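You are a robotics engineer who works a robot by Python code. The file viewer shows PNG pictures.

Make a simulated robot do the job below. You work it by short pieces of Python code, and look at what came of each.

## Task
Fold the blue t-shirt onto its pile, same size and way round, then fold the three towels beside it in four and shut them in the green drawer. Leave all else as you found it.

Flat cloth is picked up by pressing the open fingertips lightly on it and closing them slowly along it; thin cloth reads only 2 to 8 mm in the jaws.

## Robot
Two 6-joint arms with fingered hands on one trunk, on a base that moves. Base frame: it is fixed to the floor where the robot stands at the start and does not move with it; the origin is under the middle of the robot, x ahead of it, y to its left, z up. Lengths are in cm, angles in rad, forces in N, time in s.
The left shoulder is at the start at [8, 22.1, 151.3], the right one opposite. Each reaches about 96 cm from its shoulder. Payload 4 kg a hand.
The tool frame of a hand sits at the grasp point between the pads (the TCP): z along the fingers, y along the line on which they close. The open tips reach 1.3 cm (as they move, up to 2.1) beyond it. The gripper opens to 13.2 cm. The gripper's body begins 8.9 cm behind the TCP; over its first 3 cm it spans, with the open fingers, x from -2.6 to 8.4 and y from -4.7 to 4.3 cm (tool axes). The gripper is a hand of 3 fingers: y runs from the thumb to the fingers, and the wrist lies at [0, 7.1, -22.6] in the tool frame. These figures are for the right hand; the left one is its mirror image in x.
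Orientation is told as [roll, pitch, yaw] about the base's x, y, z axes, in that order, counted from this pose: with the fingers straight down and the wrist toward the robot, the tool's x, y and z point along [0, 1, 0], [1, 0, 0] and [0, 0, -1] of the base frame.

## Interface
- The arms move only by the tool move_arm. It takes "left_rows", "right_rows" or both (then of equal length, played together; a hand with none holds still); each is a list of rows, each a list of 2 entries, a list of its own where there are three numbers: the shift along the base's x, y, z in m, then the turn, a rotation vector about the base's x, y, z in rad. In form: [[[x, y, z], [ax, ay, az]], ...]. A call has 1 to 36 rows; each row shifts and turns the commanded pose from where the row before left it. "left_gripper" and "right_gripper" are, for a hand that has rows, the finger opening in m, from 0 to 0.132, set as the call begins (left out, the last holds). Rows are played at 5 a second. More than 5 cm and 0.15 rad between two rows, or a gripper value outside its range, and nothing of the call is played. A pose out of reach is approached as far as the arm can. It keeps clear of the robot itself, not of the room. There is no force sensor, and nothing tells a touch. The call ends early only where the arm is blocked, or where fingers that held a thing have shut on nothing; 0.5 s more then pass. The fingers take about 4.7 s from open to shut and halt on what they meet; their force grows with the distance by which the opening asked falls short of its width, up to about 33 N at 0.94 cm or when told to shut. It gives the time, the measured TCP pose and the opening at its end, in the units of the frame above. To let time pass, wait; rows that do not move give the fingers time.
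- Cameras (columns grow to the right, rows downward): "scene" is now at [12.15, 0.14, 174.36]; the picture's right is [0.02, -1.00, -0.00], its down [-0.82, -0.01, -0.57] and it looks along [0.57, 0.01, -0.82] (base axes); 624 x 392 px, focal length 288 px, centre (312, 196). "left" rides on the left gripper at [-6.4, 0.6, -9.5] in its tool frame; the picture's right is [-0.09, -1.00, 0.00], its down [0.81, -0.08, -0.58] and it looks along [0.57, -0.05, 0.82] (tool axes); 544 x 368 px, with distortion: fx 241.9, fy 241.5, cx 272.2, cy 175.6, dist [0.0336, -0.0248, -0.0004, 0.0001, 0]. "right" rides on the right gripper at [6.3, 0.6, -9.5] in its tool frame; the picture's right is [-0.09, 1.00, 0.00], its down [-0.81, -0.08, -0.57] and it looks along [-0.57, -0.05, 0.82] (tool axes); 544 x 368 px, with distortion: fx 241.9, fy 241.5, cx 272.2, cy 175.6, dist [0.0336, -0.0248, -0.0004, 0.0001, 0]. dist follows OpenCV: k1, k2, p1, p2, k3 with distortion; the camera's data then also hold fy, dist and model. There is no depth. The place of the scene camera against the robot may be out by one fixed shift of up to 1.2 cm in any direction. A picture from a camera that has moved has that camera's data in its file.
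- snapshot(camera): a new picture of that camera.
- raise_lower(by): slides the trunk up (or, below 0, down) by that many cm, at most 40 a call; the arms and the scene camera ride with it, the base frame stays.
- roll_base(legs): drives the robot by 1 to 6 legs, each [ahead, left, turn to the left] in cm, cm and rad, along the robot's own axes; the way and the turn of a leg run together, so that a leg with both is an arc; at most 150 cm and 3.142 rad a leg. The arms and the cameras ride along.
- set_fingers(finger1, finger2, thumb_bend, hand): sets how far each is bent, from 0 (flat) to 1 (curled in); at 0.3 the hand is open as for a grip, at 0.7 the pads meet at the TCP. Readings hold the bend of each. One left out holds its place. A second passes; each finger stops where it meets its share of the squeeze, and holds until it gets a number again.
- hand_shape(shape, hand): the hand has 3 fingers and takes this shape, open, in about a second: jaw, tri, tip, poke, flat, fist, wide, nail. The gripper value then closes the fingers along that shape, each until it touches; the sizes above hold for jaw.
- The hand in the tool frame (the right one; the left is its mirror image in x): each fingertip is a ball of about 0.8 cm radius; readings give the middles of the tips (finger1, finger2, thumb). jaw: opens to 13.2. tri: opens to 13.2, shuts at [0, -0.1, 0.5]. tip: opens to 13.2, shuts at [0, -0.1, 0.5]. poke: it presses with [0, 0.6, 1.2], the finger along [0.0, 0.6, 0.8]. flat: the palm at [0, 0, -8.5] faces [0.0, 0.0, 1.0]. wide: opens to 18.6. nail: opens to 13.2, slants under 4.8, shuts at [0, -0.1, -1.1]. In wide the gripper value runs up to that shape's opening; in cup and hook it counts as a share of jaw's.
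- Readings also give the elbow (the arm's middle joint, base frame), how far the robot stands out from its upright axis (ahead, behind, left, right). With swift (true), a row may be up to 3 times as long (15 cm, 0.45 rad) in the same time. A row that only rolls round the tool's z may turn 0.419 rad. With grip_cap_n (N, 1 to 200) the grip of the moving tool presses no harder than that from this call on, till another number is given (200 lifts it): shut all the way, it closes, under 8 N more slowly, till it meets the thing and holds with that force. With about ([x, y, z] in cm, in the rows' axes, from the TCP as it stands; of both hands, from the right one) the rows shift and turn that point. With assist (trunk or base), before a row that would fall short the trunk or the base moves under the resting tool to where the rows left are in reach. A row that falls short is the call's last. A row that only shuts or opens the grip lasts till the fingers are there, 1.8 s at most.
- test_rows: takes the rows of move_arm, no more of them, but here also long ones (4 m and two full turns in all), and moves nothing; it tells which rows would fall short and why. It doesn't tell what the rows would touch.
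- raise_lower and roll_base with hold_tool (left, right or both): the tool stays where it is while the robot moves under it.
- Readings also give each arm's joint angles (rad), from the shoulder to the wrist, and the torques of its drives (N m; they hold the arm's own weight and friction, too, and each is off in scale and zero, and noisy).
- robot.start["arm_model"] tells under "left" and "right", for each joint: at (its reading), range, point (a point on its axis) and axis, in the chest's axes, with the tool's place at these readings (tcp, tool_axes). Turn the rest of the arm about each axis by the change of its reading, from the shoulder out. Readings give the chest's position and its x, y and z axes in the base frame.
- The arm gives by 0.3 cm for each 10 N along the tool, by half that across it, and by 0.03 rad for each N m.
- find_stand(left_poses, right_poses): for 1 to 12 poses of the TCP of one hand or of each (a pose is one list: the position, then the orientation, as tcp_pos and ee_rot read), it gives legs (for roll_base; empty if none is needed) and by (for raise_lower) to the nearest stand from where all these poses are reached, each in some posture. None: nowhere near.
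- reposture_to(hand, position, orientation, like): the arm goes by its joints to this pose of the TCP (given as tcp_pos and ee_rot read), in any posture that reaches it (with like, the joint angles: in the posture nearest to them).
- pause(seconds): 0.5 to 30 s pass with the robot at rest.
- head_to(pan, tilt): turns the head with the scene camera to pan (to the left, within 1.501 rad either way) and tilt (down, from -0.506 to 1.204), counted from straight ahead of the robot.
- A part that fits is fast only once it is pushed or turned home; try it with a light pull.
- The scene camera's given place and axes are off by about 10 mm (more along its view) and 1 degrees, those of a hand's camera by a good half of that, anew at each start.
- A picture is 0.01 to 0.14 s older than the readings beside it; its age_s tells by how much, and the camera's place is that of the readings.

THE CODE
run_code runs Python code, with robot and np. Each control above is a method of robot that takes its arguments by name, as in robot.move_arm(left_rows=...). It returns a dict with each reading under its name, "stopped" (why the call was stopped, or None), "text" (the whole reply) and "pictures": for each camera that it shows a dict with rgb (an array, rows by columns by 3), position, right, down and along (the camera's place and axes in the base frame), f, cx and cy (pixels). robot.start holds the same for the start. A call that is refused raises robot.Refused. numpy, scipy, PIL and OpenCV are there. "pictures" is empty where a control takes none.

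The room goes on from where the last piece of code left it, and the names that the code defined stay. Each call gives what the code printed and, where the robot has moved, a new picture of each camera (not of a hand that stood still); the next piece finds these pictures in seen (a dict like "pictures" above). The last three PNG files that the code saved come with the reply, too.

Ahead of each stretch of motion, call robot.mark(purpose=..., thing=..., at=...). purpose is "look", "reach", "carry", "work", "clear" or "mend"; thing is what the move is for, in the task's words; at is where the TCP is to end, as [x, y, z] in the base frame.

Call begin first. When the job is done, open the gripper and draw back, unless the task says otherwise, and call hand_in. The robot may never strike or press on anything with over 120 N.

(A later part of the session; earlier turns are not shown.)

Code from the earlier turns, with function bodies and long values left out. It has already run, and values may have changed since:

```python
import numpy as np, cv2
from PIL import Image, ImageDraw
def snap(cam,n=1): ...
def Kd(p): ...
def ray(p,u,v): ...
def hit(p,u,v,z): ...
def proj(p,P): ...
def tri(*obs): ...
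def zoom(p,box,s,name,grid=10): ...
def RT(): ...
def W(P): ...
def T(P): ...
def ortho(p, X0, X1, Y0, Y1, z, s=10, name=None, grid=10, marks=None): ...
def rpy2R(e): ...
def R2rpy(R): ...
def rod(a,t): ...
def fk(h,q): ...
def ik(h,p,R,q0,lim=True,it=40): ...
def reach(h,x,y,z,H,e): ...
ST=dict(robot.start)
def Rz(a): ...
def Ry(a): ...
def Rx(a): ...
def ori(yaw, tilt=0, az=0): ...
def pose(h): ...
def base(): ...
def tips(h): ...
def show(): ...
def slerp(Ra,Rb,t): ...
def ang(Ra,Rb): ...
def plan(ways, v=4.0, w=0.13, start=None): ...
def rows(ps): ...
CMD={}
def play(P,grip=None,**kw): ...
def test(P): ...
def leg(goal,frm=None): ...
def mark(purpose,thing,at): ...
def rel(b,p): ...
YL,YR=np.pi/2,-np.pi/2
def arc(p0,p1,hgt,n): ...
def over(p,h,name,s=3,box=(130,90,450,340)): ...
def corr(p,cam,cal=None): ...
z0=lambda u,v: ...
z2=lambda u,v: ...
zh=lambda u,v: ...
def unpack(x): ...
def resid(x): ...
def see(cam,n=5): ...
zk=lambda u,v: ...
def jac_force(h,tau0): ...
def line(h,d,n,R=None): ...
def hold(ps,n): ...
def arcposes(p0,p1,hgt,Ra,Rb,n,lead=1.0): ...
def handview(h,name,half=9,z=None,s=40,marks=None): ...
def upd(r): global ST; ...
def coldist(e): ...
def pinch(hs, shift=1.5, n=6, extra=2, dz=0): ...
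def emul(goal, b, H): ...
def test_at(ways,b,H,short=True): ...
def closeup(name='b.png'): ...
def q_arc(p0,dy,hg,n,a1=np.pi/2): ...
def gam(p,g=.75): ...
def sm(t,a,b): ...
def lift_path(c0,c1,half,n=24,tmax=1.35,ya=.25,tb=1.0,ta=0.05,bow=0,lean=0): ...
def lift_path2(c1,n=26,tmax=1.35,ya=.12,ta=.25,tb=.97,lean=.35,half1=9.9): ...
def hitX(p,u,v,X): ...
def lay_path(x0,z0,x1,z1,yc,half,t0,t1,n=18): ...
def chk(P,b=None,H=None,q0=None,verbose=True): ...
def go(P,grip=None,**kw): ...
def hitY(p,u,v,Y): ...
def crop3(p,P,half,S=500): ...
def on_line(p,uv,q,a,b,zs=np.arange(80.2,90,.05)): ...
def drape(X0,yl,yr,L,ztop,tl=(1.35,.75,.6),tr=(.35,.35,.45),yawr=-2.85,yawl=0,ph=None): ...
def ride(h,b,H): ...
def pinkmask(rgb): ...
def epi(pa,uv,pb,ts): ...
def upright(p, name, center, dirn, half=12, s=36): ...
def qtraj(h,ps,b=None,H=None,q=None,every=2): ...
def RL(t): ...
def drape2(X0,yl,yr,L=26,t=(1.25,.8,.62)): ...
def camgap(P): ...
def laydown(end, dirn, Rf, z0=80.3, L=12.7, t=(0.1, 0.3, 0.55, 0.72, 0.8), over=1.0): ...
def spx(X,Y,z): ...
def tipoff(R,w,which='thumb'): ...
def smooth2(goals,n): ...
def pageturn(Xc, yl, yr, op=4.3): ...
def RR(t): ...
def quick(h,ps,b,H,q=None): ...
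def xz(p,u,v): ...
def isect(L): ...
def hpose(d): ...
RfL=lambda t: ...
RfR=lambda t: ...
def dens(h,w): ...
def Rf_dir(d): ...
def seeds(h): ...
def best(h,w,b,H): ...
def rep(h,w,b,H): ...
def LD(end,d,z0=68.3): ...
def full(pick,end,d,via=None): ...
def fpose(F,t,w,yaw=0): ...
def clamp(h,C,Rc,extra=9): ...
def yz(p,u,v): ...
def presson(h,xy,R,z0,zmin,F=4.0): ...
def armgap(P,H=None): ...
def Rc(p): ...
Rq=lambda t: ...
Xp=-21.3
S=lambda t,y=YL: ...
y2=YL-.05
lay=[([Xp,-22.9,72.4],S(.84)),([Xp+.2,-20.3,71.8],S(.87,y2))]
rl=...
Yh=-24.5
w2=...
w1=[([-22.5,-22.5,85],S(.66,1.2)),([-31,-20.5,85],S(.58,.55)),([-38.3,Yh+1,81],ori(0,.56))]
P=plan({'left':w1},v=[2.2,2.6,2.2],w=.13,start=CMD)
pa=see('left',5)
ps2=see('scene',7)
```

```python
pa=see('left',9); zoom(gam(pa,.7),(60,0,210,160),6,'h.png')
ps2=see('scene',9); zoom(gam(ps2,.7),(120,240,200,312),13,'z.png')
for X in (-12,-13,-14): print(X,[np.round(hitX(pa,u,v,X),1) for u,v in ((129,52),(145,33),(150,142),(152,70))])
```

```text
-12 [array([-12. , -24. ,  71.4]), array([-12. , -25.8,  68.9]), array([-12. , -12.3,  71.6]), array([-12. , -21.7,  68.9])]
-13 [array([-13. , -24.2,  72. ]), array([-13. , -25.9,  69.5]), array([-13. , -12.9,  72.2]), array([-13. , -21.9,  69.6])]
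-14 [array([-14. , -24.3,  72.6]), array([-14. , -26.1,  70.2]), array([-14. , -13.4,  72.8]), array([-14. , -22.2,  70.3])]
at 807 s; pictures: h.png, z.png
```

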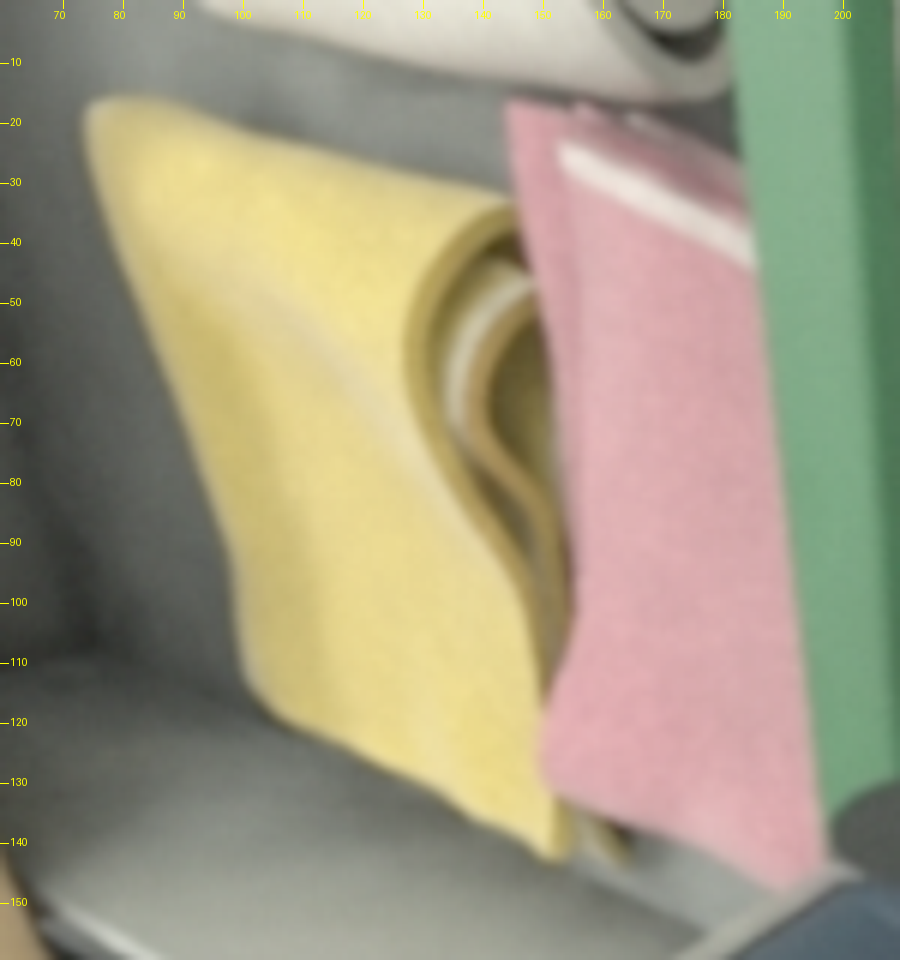

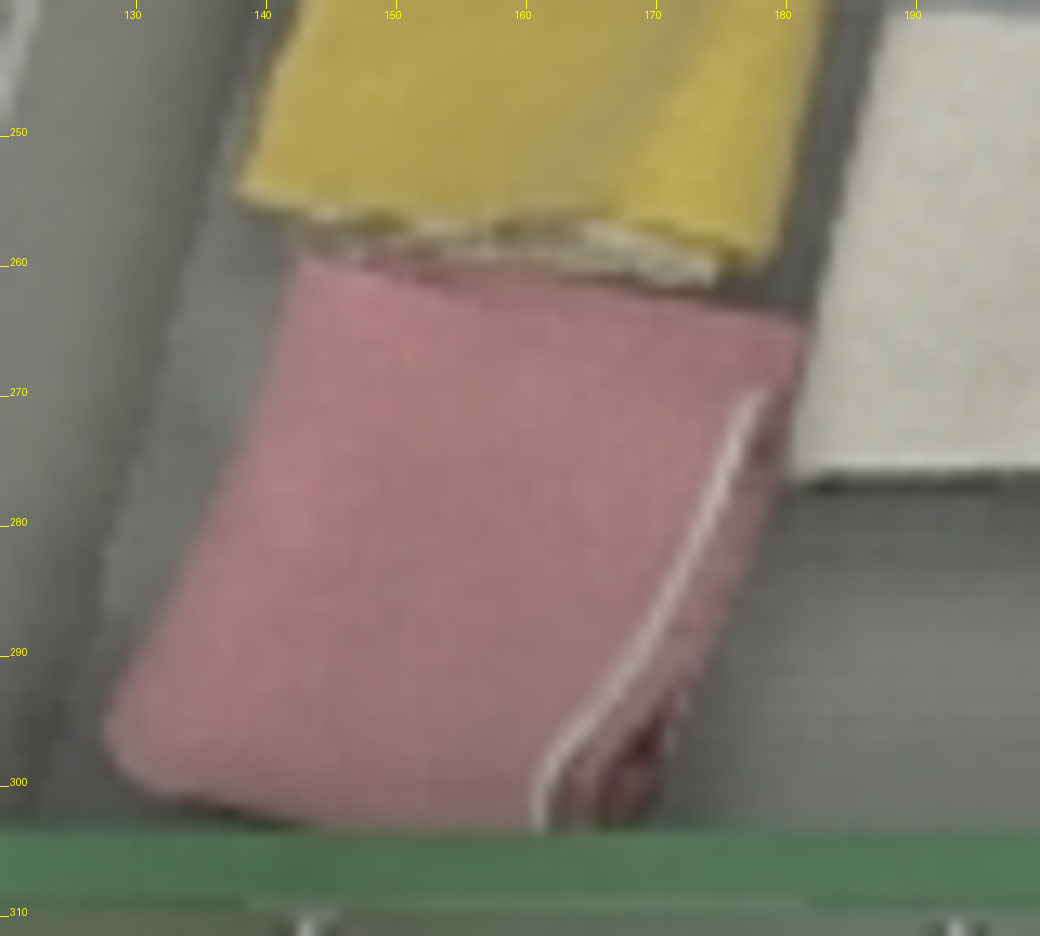

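```python
bx=isect([xz(pa,305,20),xz(pa,294,120),xz(ps2,175,324)]); print(bx, T(hit(ps2,175,324,71.4)))
w2=[([-38.6,Yh,74],ori(0,.56)),([-38.2,Yh,69.9],ori(0,.58))]
P=plan({'left':w2},v=[2,1.2],w=.1,start=CMD); go(P)
tauC=np.array(ST['left_joint torques'])
mark('work','green drawer',[-6,Yh,69.8])
w3=[([-35.5,Yh,69.9],ori(0,.6)),([-28,Yh,69.8],ori(0,.72)),([-16,Yh,69.8],ori(0,.82)),([-10,Yh,69.8],ori(0,.82))]
P=plan({'left':w3},v=[.7,1.4,1.6,1.3],w=.1,start=CMD); go(P); show(); print(pose('left')[0]-CMD['left'][0],jac_force('left',tauC))
pa=see('left',5); Image.fromarray(gam(pa,.7)['rgb']).resize((1088,736),Image.BICUBIC).save('h.png')
ps2=see('scene',7); zoom(gam(ps2,.8),(100,190,250,280),7,'z.png')
```

```text
(array([-33.81,  70.91]), [-0.07, 0.07, -0.0]) [-33.83 -29.74  71.4 ]
  left OK err 0.02 margin 0.18 (j1) step 0.06 elbow z 108 Y -55 col 13.9 wrist Y -23 X -44  q [ 1.69 -0.17  1.38 -0.13 -1.19 -1.64]
  left OK err 0.01 margin 0.18 (j1) step 0.04 elbow z 108 Y -48 col 14.5 wrist Y -24 X -22  q [ 0.96  0.03  1.09  0.11 -1.05 -1.01]
left [-10.24 -24.53  69.75] rpy [-0.   -0.83  0.01] w 0.48 q [ 0.97  0.02  1.1   0.12 -1.05 -1.02]
right [   1.09 -118.79  104.07] rpy [ 0.27  0.23 -1.96] w 3.67 q [ 0.76  0.25  1.82  1.06 -1.94  1.62]
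base [-49.33 -74.4   -0.  ] H 145.98 t 814.3
[-0.24 -0.03 -0.05] [-11.12  -5.81   9.49]
at 814 s; pictures: scene, left, h.png, z.png
```

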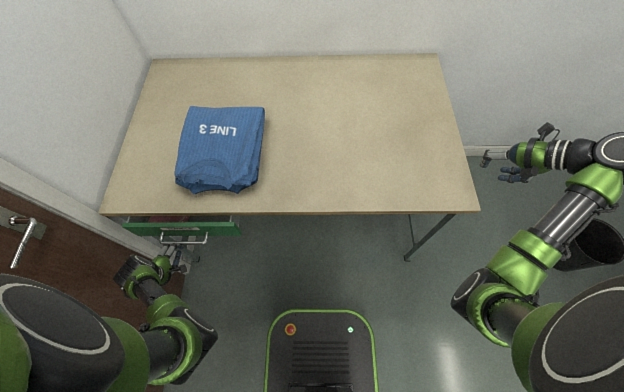

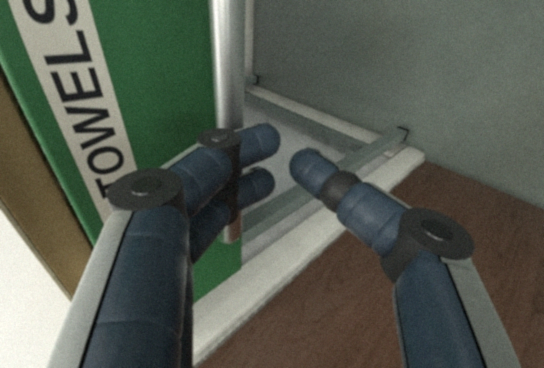

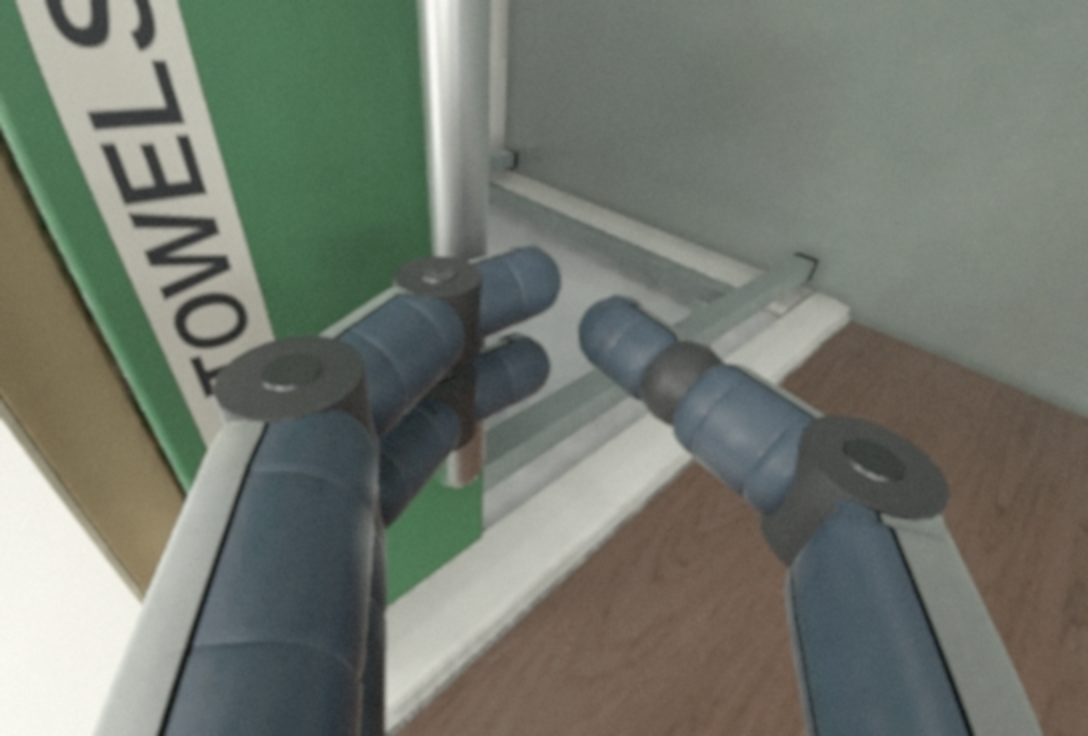

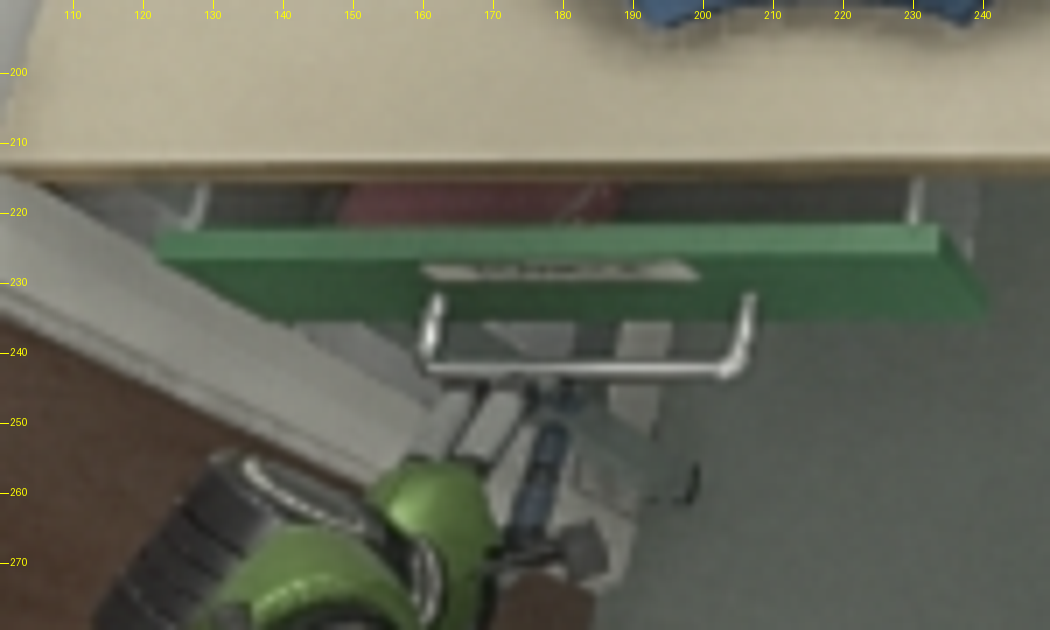

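```python
bxn=T(hit(ps2,190,242.2,71.3))[0]; rem=-3.75-bxn; print(bxn,rem)
X0=CMD['left'][0][0]; Rp=ori(0,.82)
P=plan({'left':[([X0+rem-.6,Yh,69.8],Rp),([X0+rem+.1,Yh,69.8],Rp)]},v=[.7,.25],start=CMD); go(P)
for k in range(4):
    lag=pose('left')[0]-CMD['left'][0]; f=jac_force('left',tauC); print(CMD['left'][0][0],lag,f)
    if lag[0]<-.45 or f[0]<-19: break
    play({'left':line('left',[.3,0,0],1)})
ps2=see('scene',7); zoom(gam(ps2,.8),(100,190,250,280),7,'z.png')
pa=see('left',5); Image.fromarray(gam(pa,.7)['rgb']).resize((1088,736),Image.BICUBIC).save('h.png')
```

```text
-7.719134136012266 3.969134136012266
  left OK err 0.01 margin 0.91 (j1) step 0.02 elbow z 109 Y -46 col 20.8 wrist Y -24 X -18  q [ 0.87  0.11  1.    0.11 -1.03 -0.92]
-5.9308658639877345 [-0.22  0.01 -0.01] [-14.66  -8.16  14.35]
-5.630865863987735 [-0.31  0.01  0.  ] [-16.93  -7.75  14.85]
-5.330865863987735 [-0.48  0.01  0.08] [-20.34  -7.4   16.9 ]
at 818 s; pictures: scene, left, z.png, h.png
```

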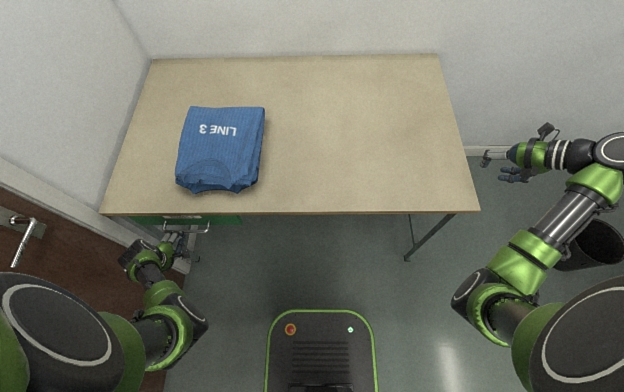

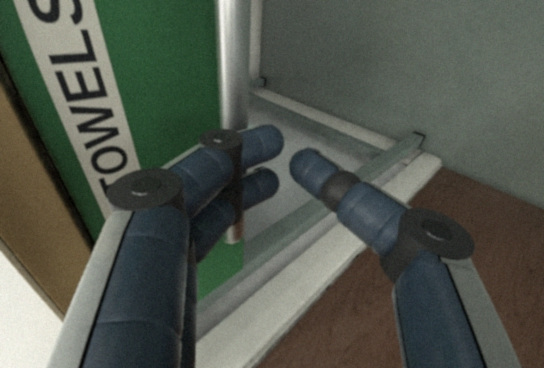

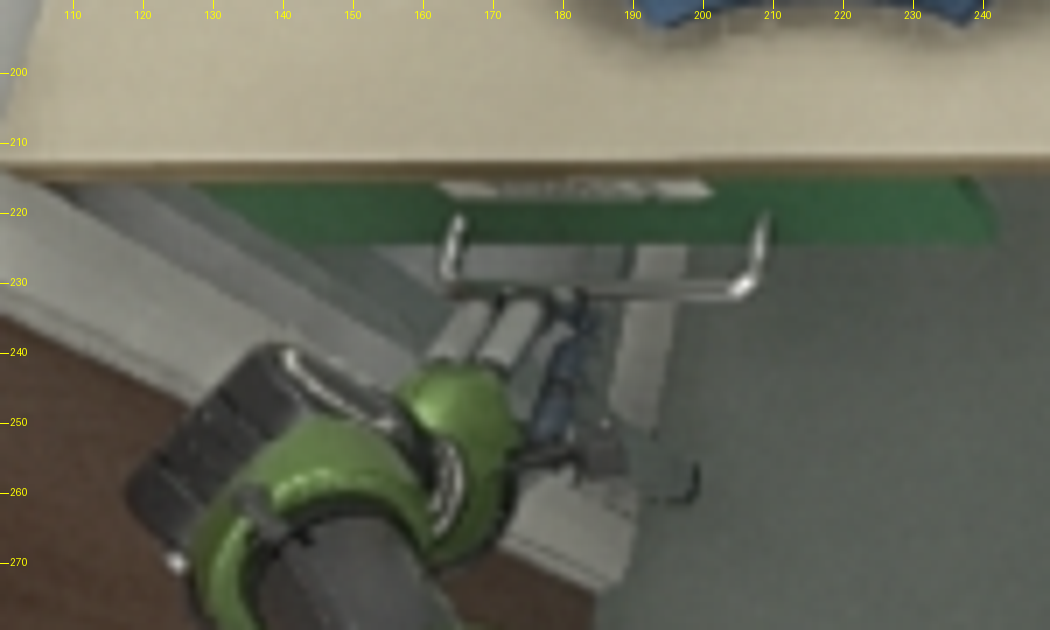

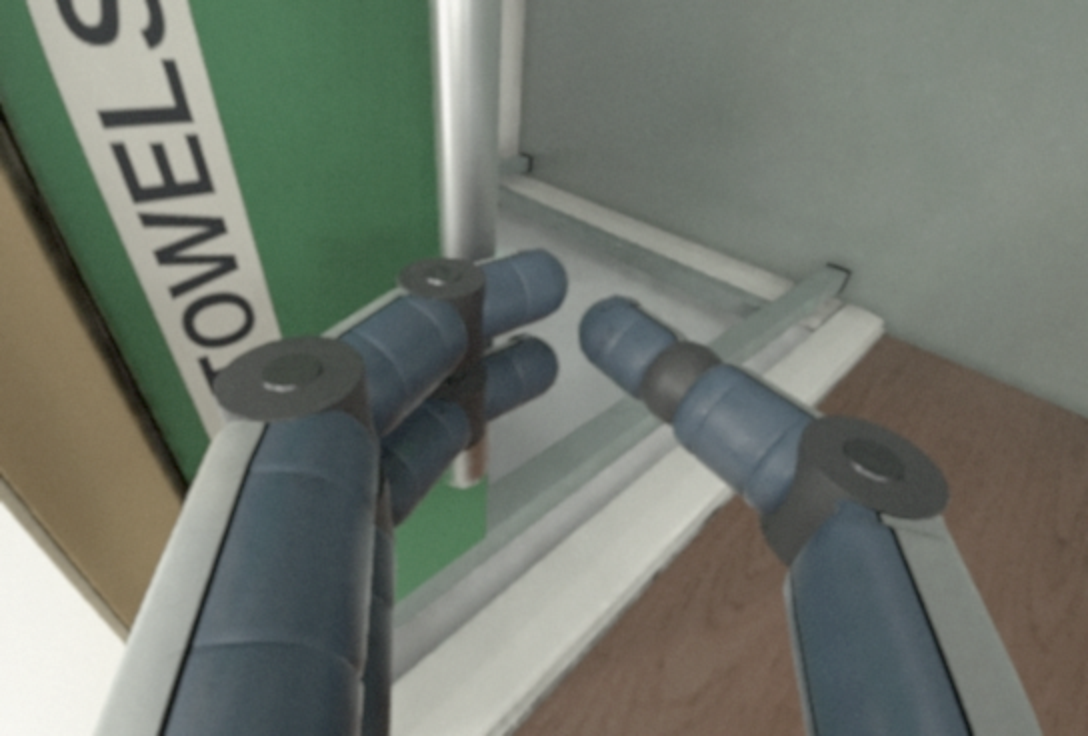

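```python
mark('clear','green drawer',[-18,-22,76])
P=plan({'left':[([-10,Yh,69.9],Rp)]},v=1.5,start=CMD); go(P)
P=plan({'left':[([-18,-22,76],ori(0,.8))]},v=1.2,start=CMD); P['right']=hold([CMD['right']],len(P['left'])-1); go(P,{'left':9,'right':8}); show()
ps2=see('scene',9); Image.fromarray(ps2['rgb']).resize((1248,784),Image.BICUBIC).save('z.png')
ortho(ps2,-4,52,-66,-14,85.5,16,'o.png',grid=5)
pa=see('left',7); Image.fromarray(gam(pa,.7)['rgb']).resize((1088,736),Image.BICUBIC).save('h.png')
print('bar',T(hit(ps2,197,231,71.3)))
```

```text
left OK err 0.01 margin 0.91 (j1) step 0.03 elbow z 109 Y -46 col 20.7 wrist Y -24 X -17  q [ 0.96  0.03  1.1   0.11 -1.06 -1.01]
  left OK err 0.02 margin 0.67 (j1) step 0.05 elbow z 108 Y -48 col 16.2 wrist Y -22 X -22  q [ 1.19 -0.1   1.43  0.1  -1.3  -1.22]
  right OK err 0.00 margin 0.07 (j5) step 0.00 elbow z 111 Y -105 col 29.0 wrist Y -128 X -9  q [ 0.76  0.25  1.81  1.06 -1.94  1.61]
left [-18.11 -22.04  75.98] rpy [-0.  -0.8  0. ] w 8.86 q [ 1.21 -0.1   1.44  0.1  -1.3  -1.23]
right [   1.1  -118.81  104.05] rpy [ 0.27  0.23 -1.96] w 7.97 q [ 0.76  0.25  1.82  1.06 -1.94  1.62]
base [-49.33 -74.4   -0.  ] H 145.98 t 821.6
bar [ -3.62 -31.17  71.3 ]
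at 822 s; pictures: scene, right, left, z.png, o.png, h.png
```

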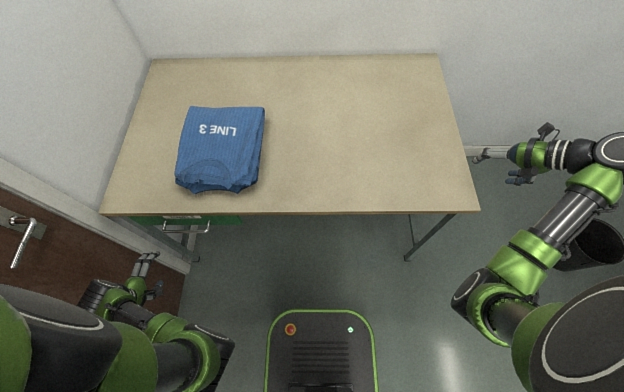

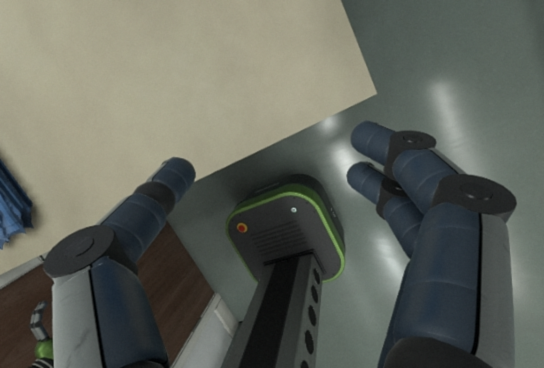

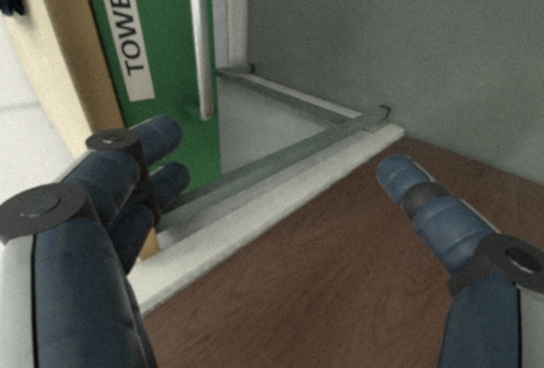

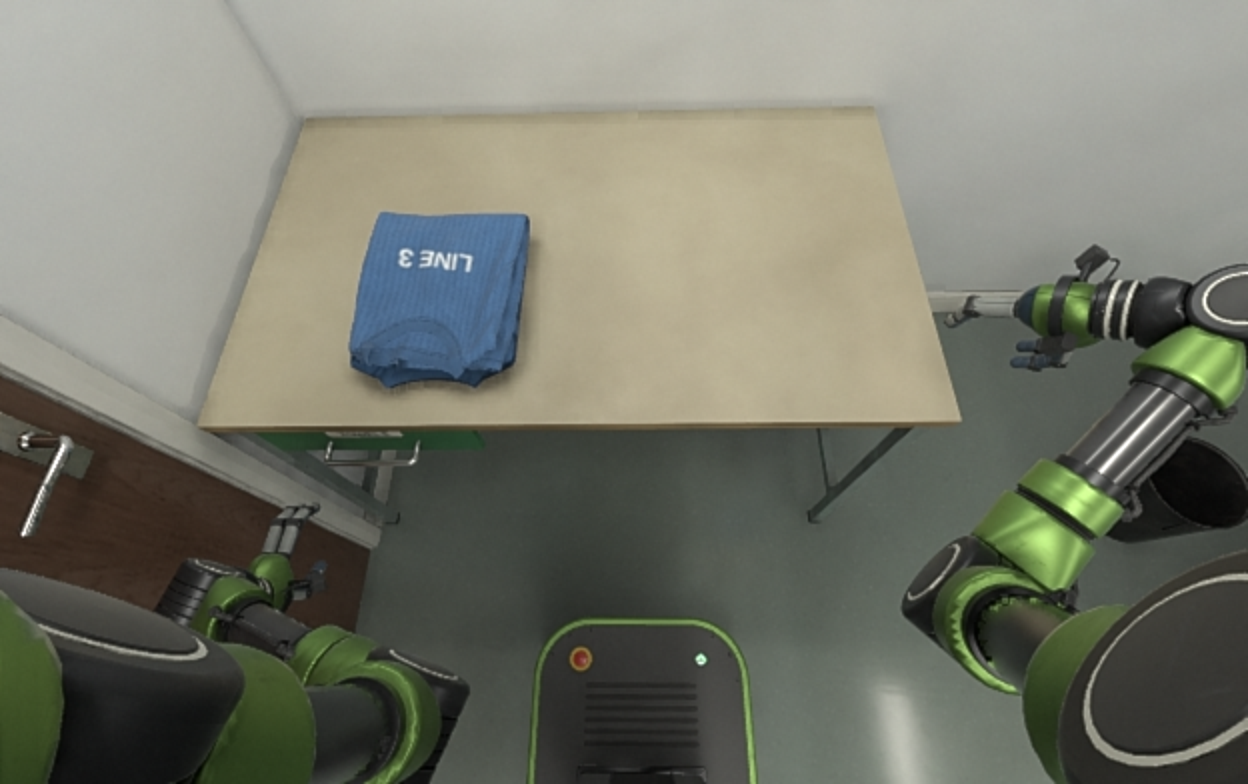

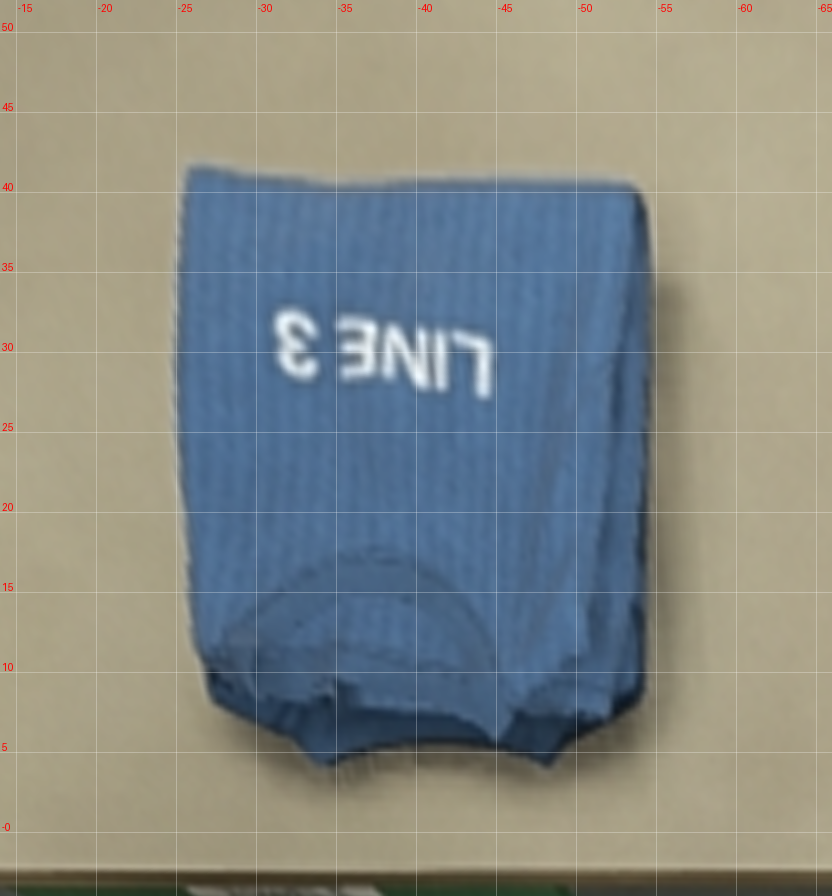

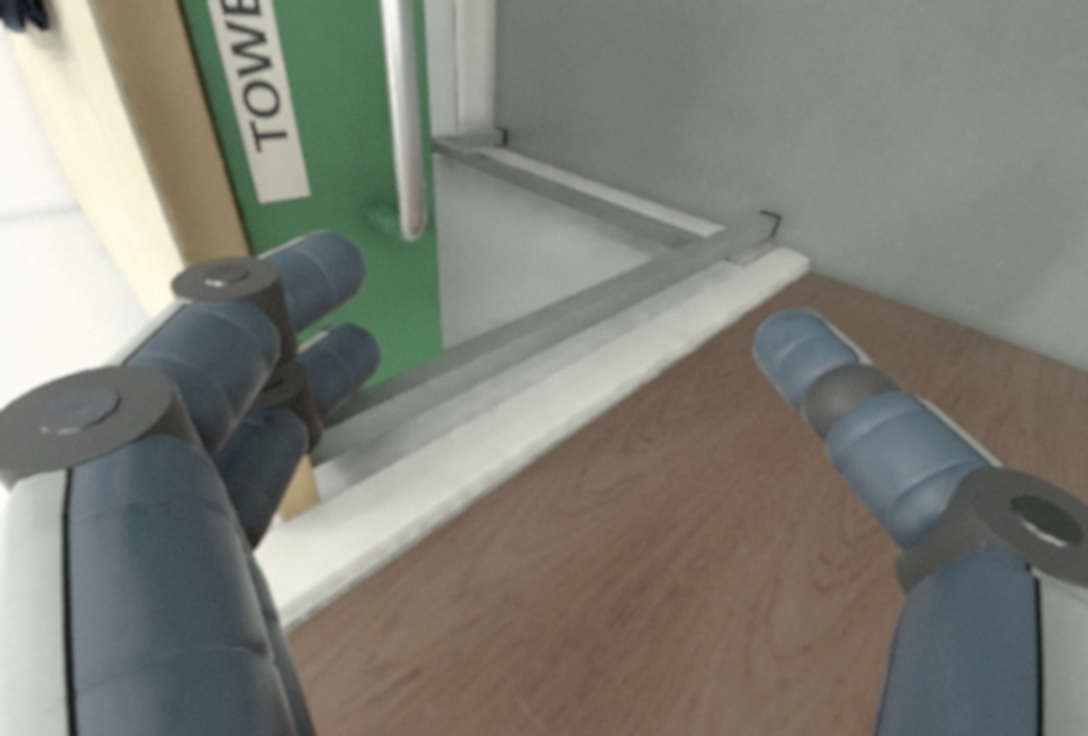

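Request:
hand_in()

```text
Handed in.
```

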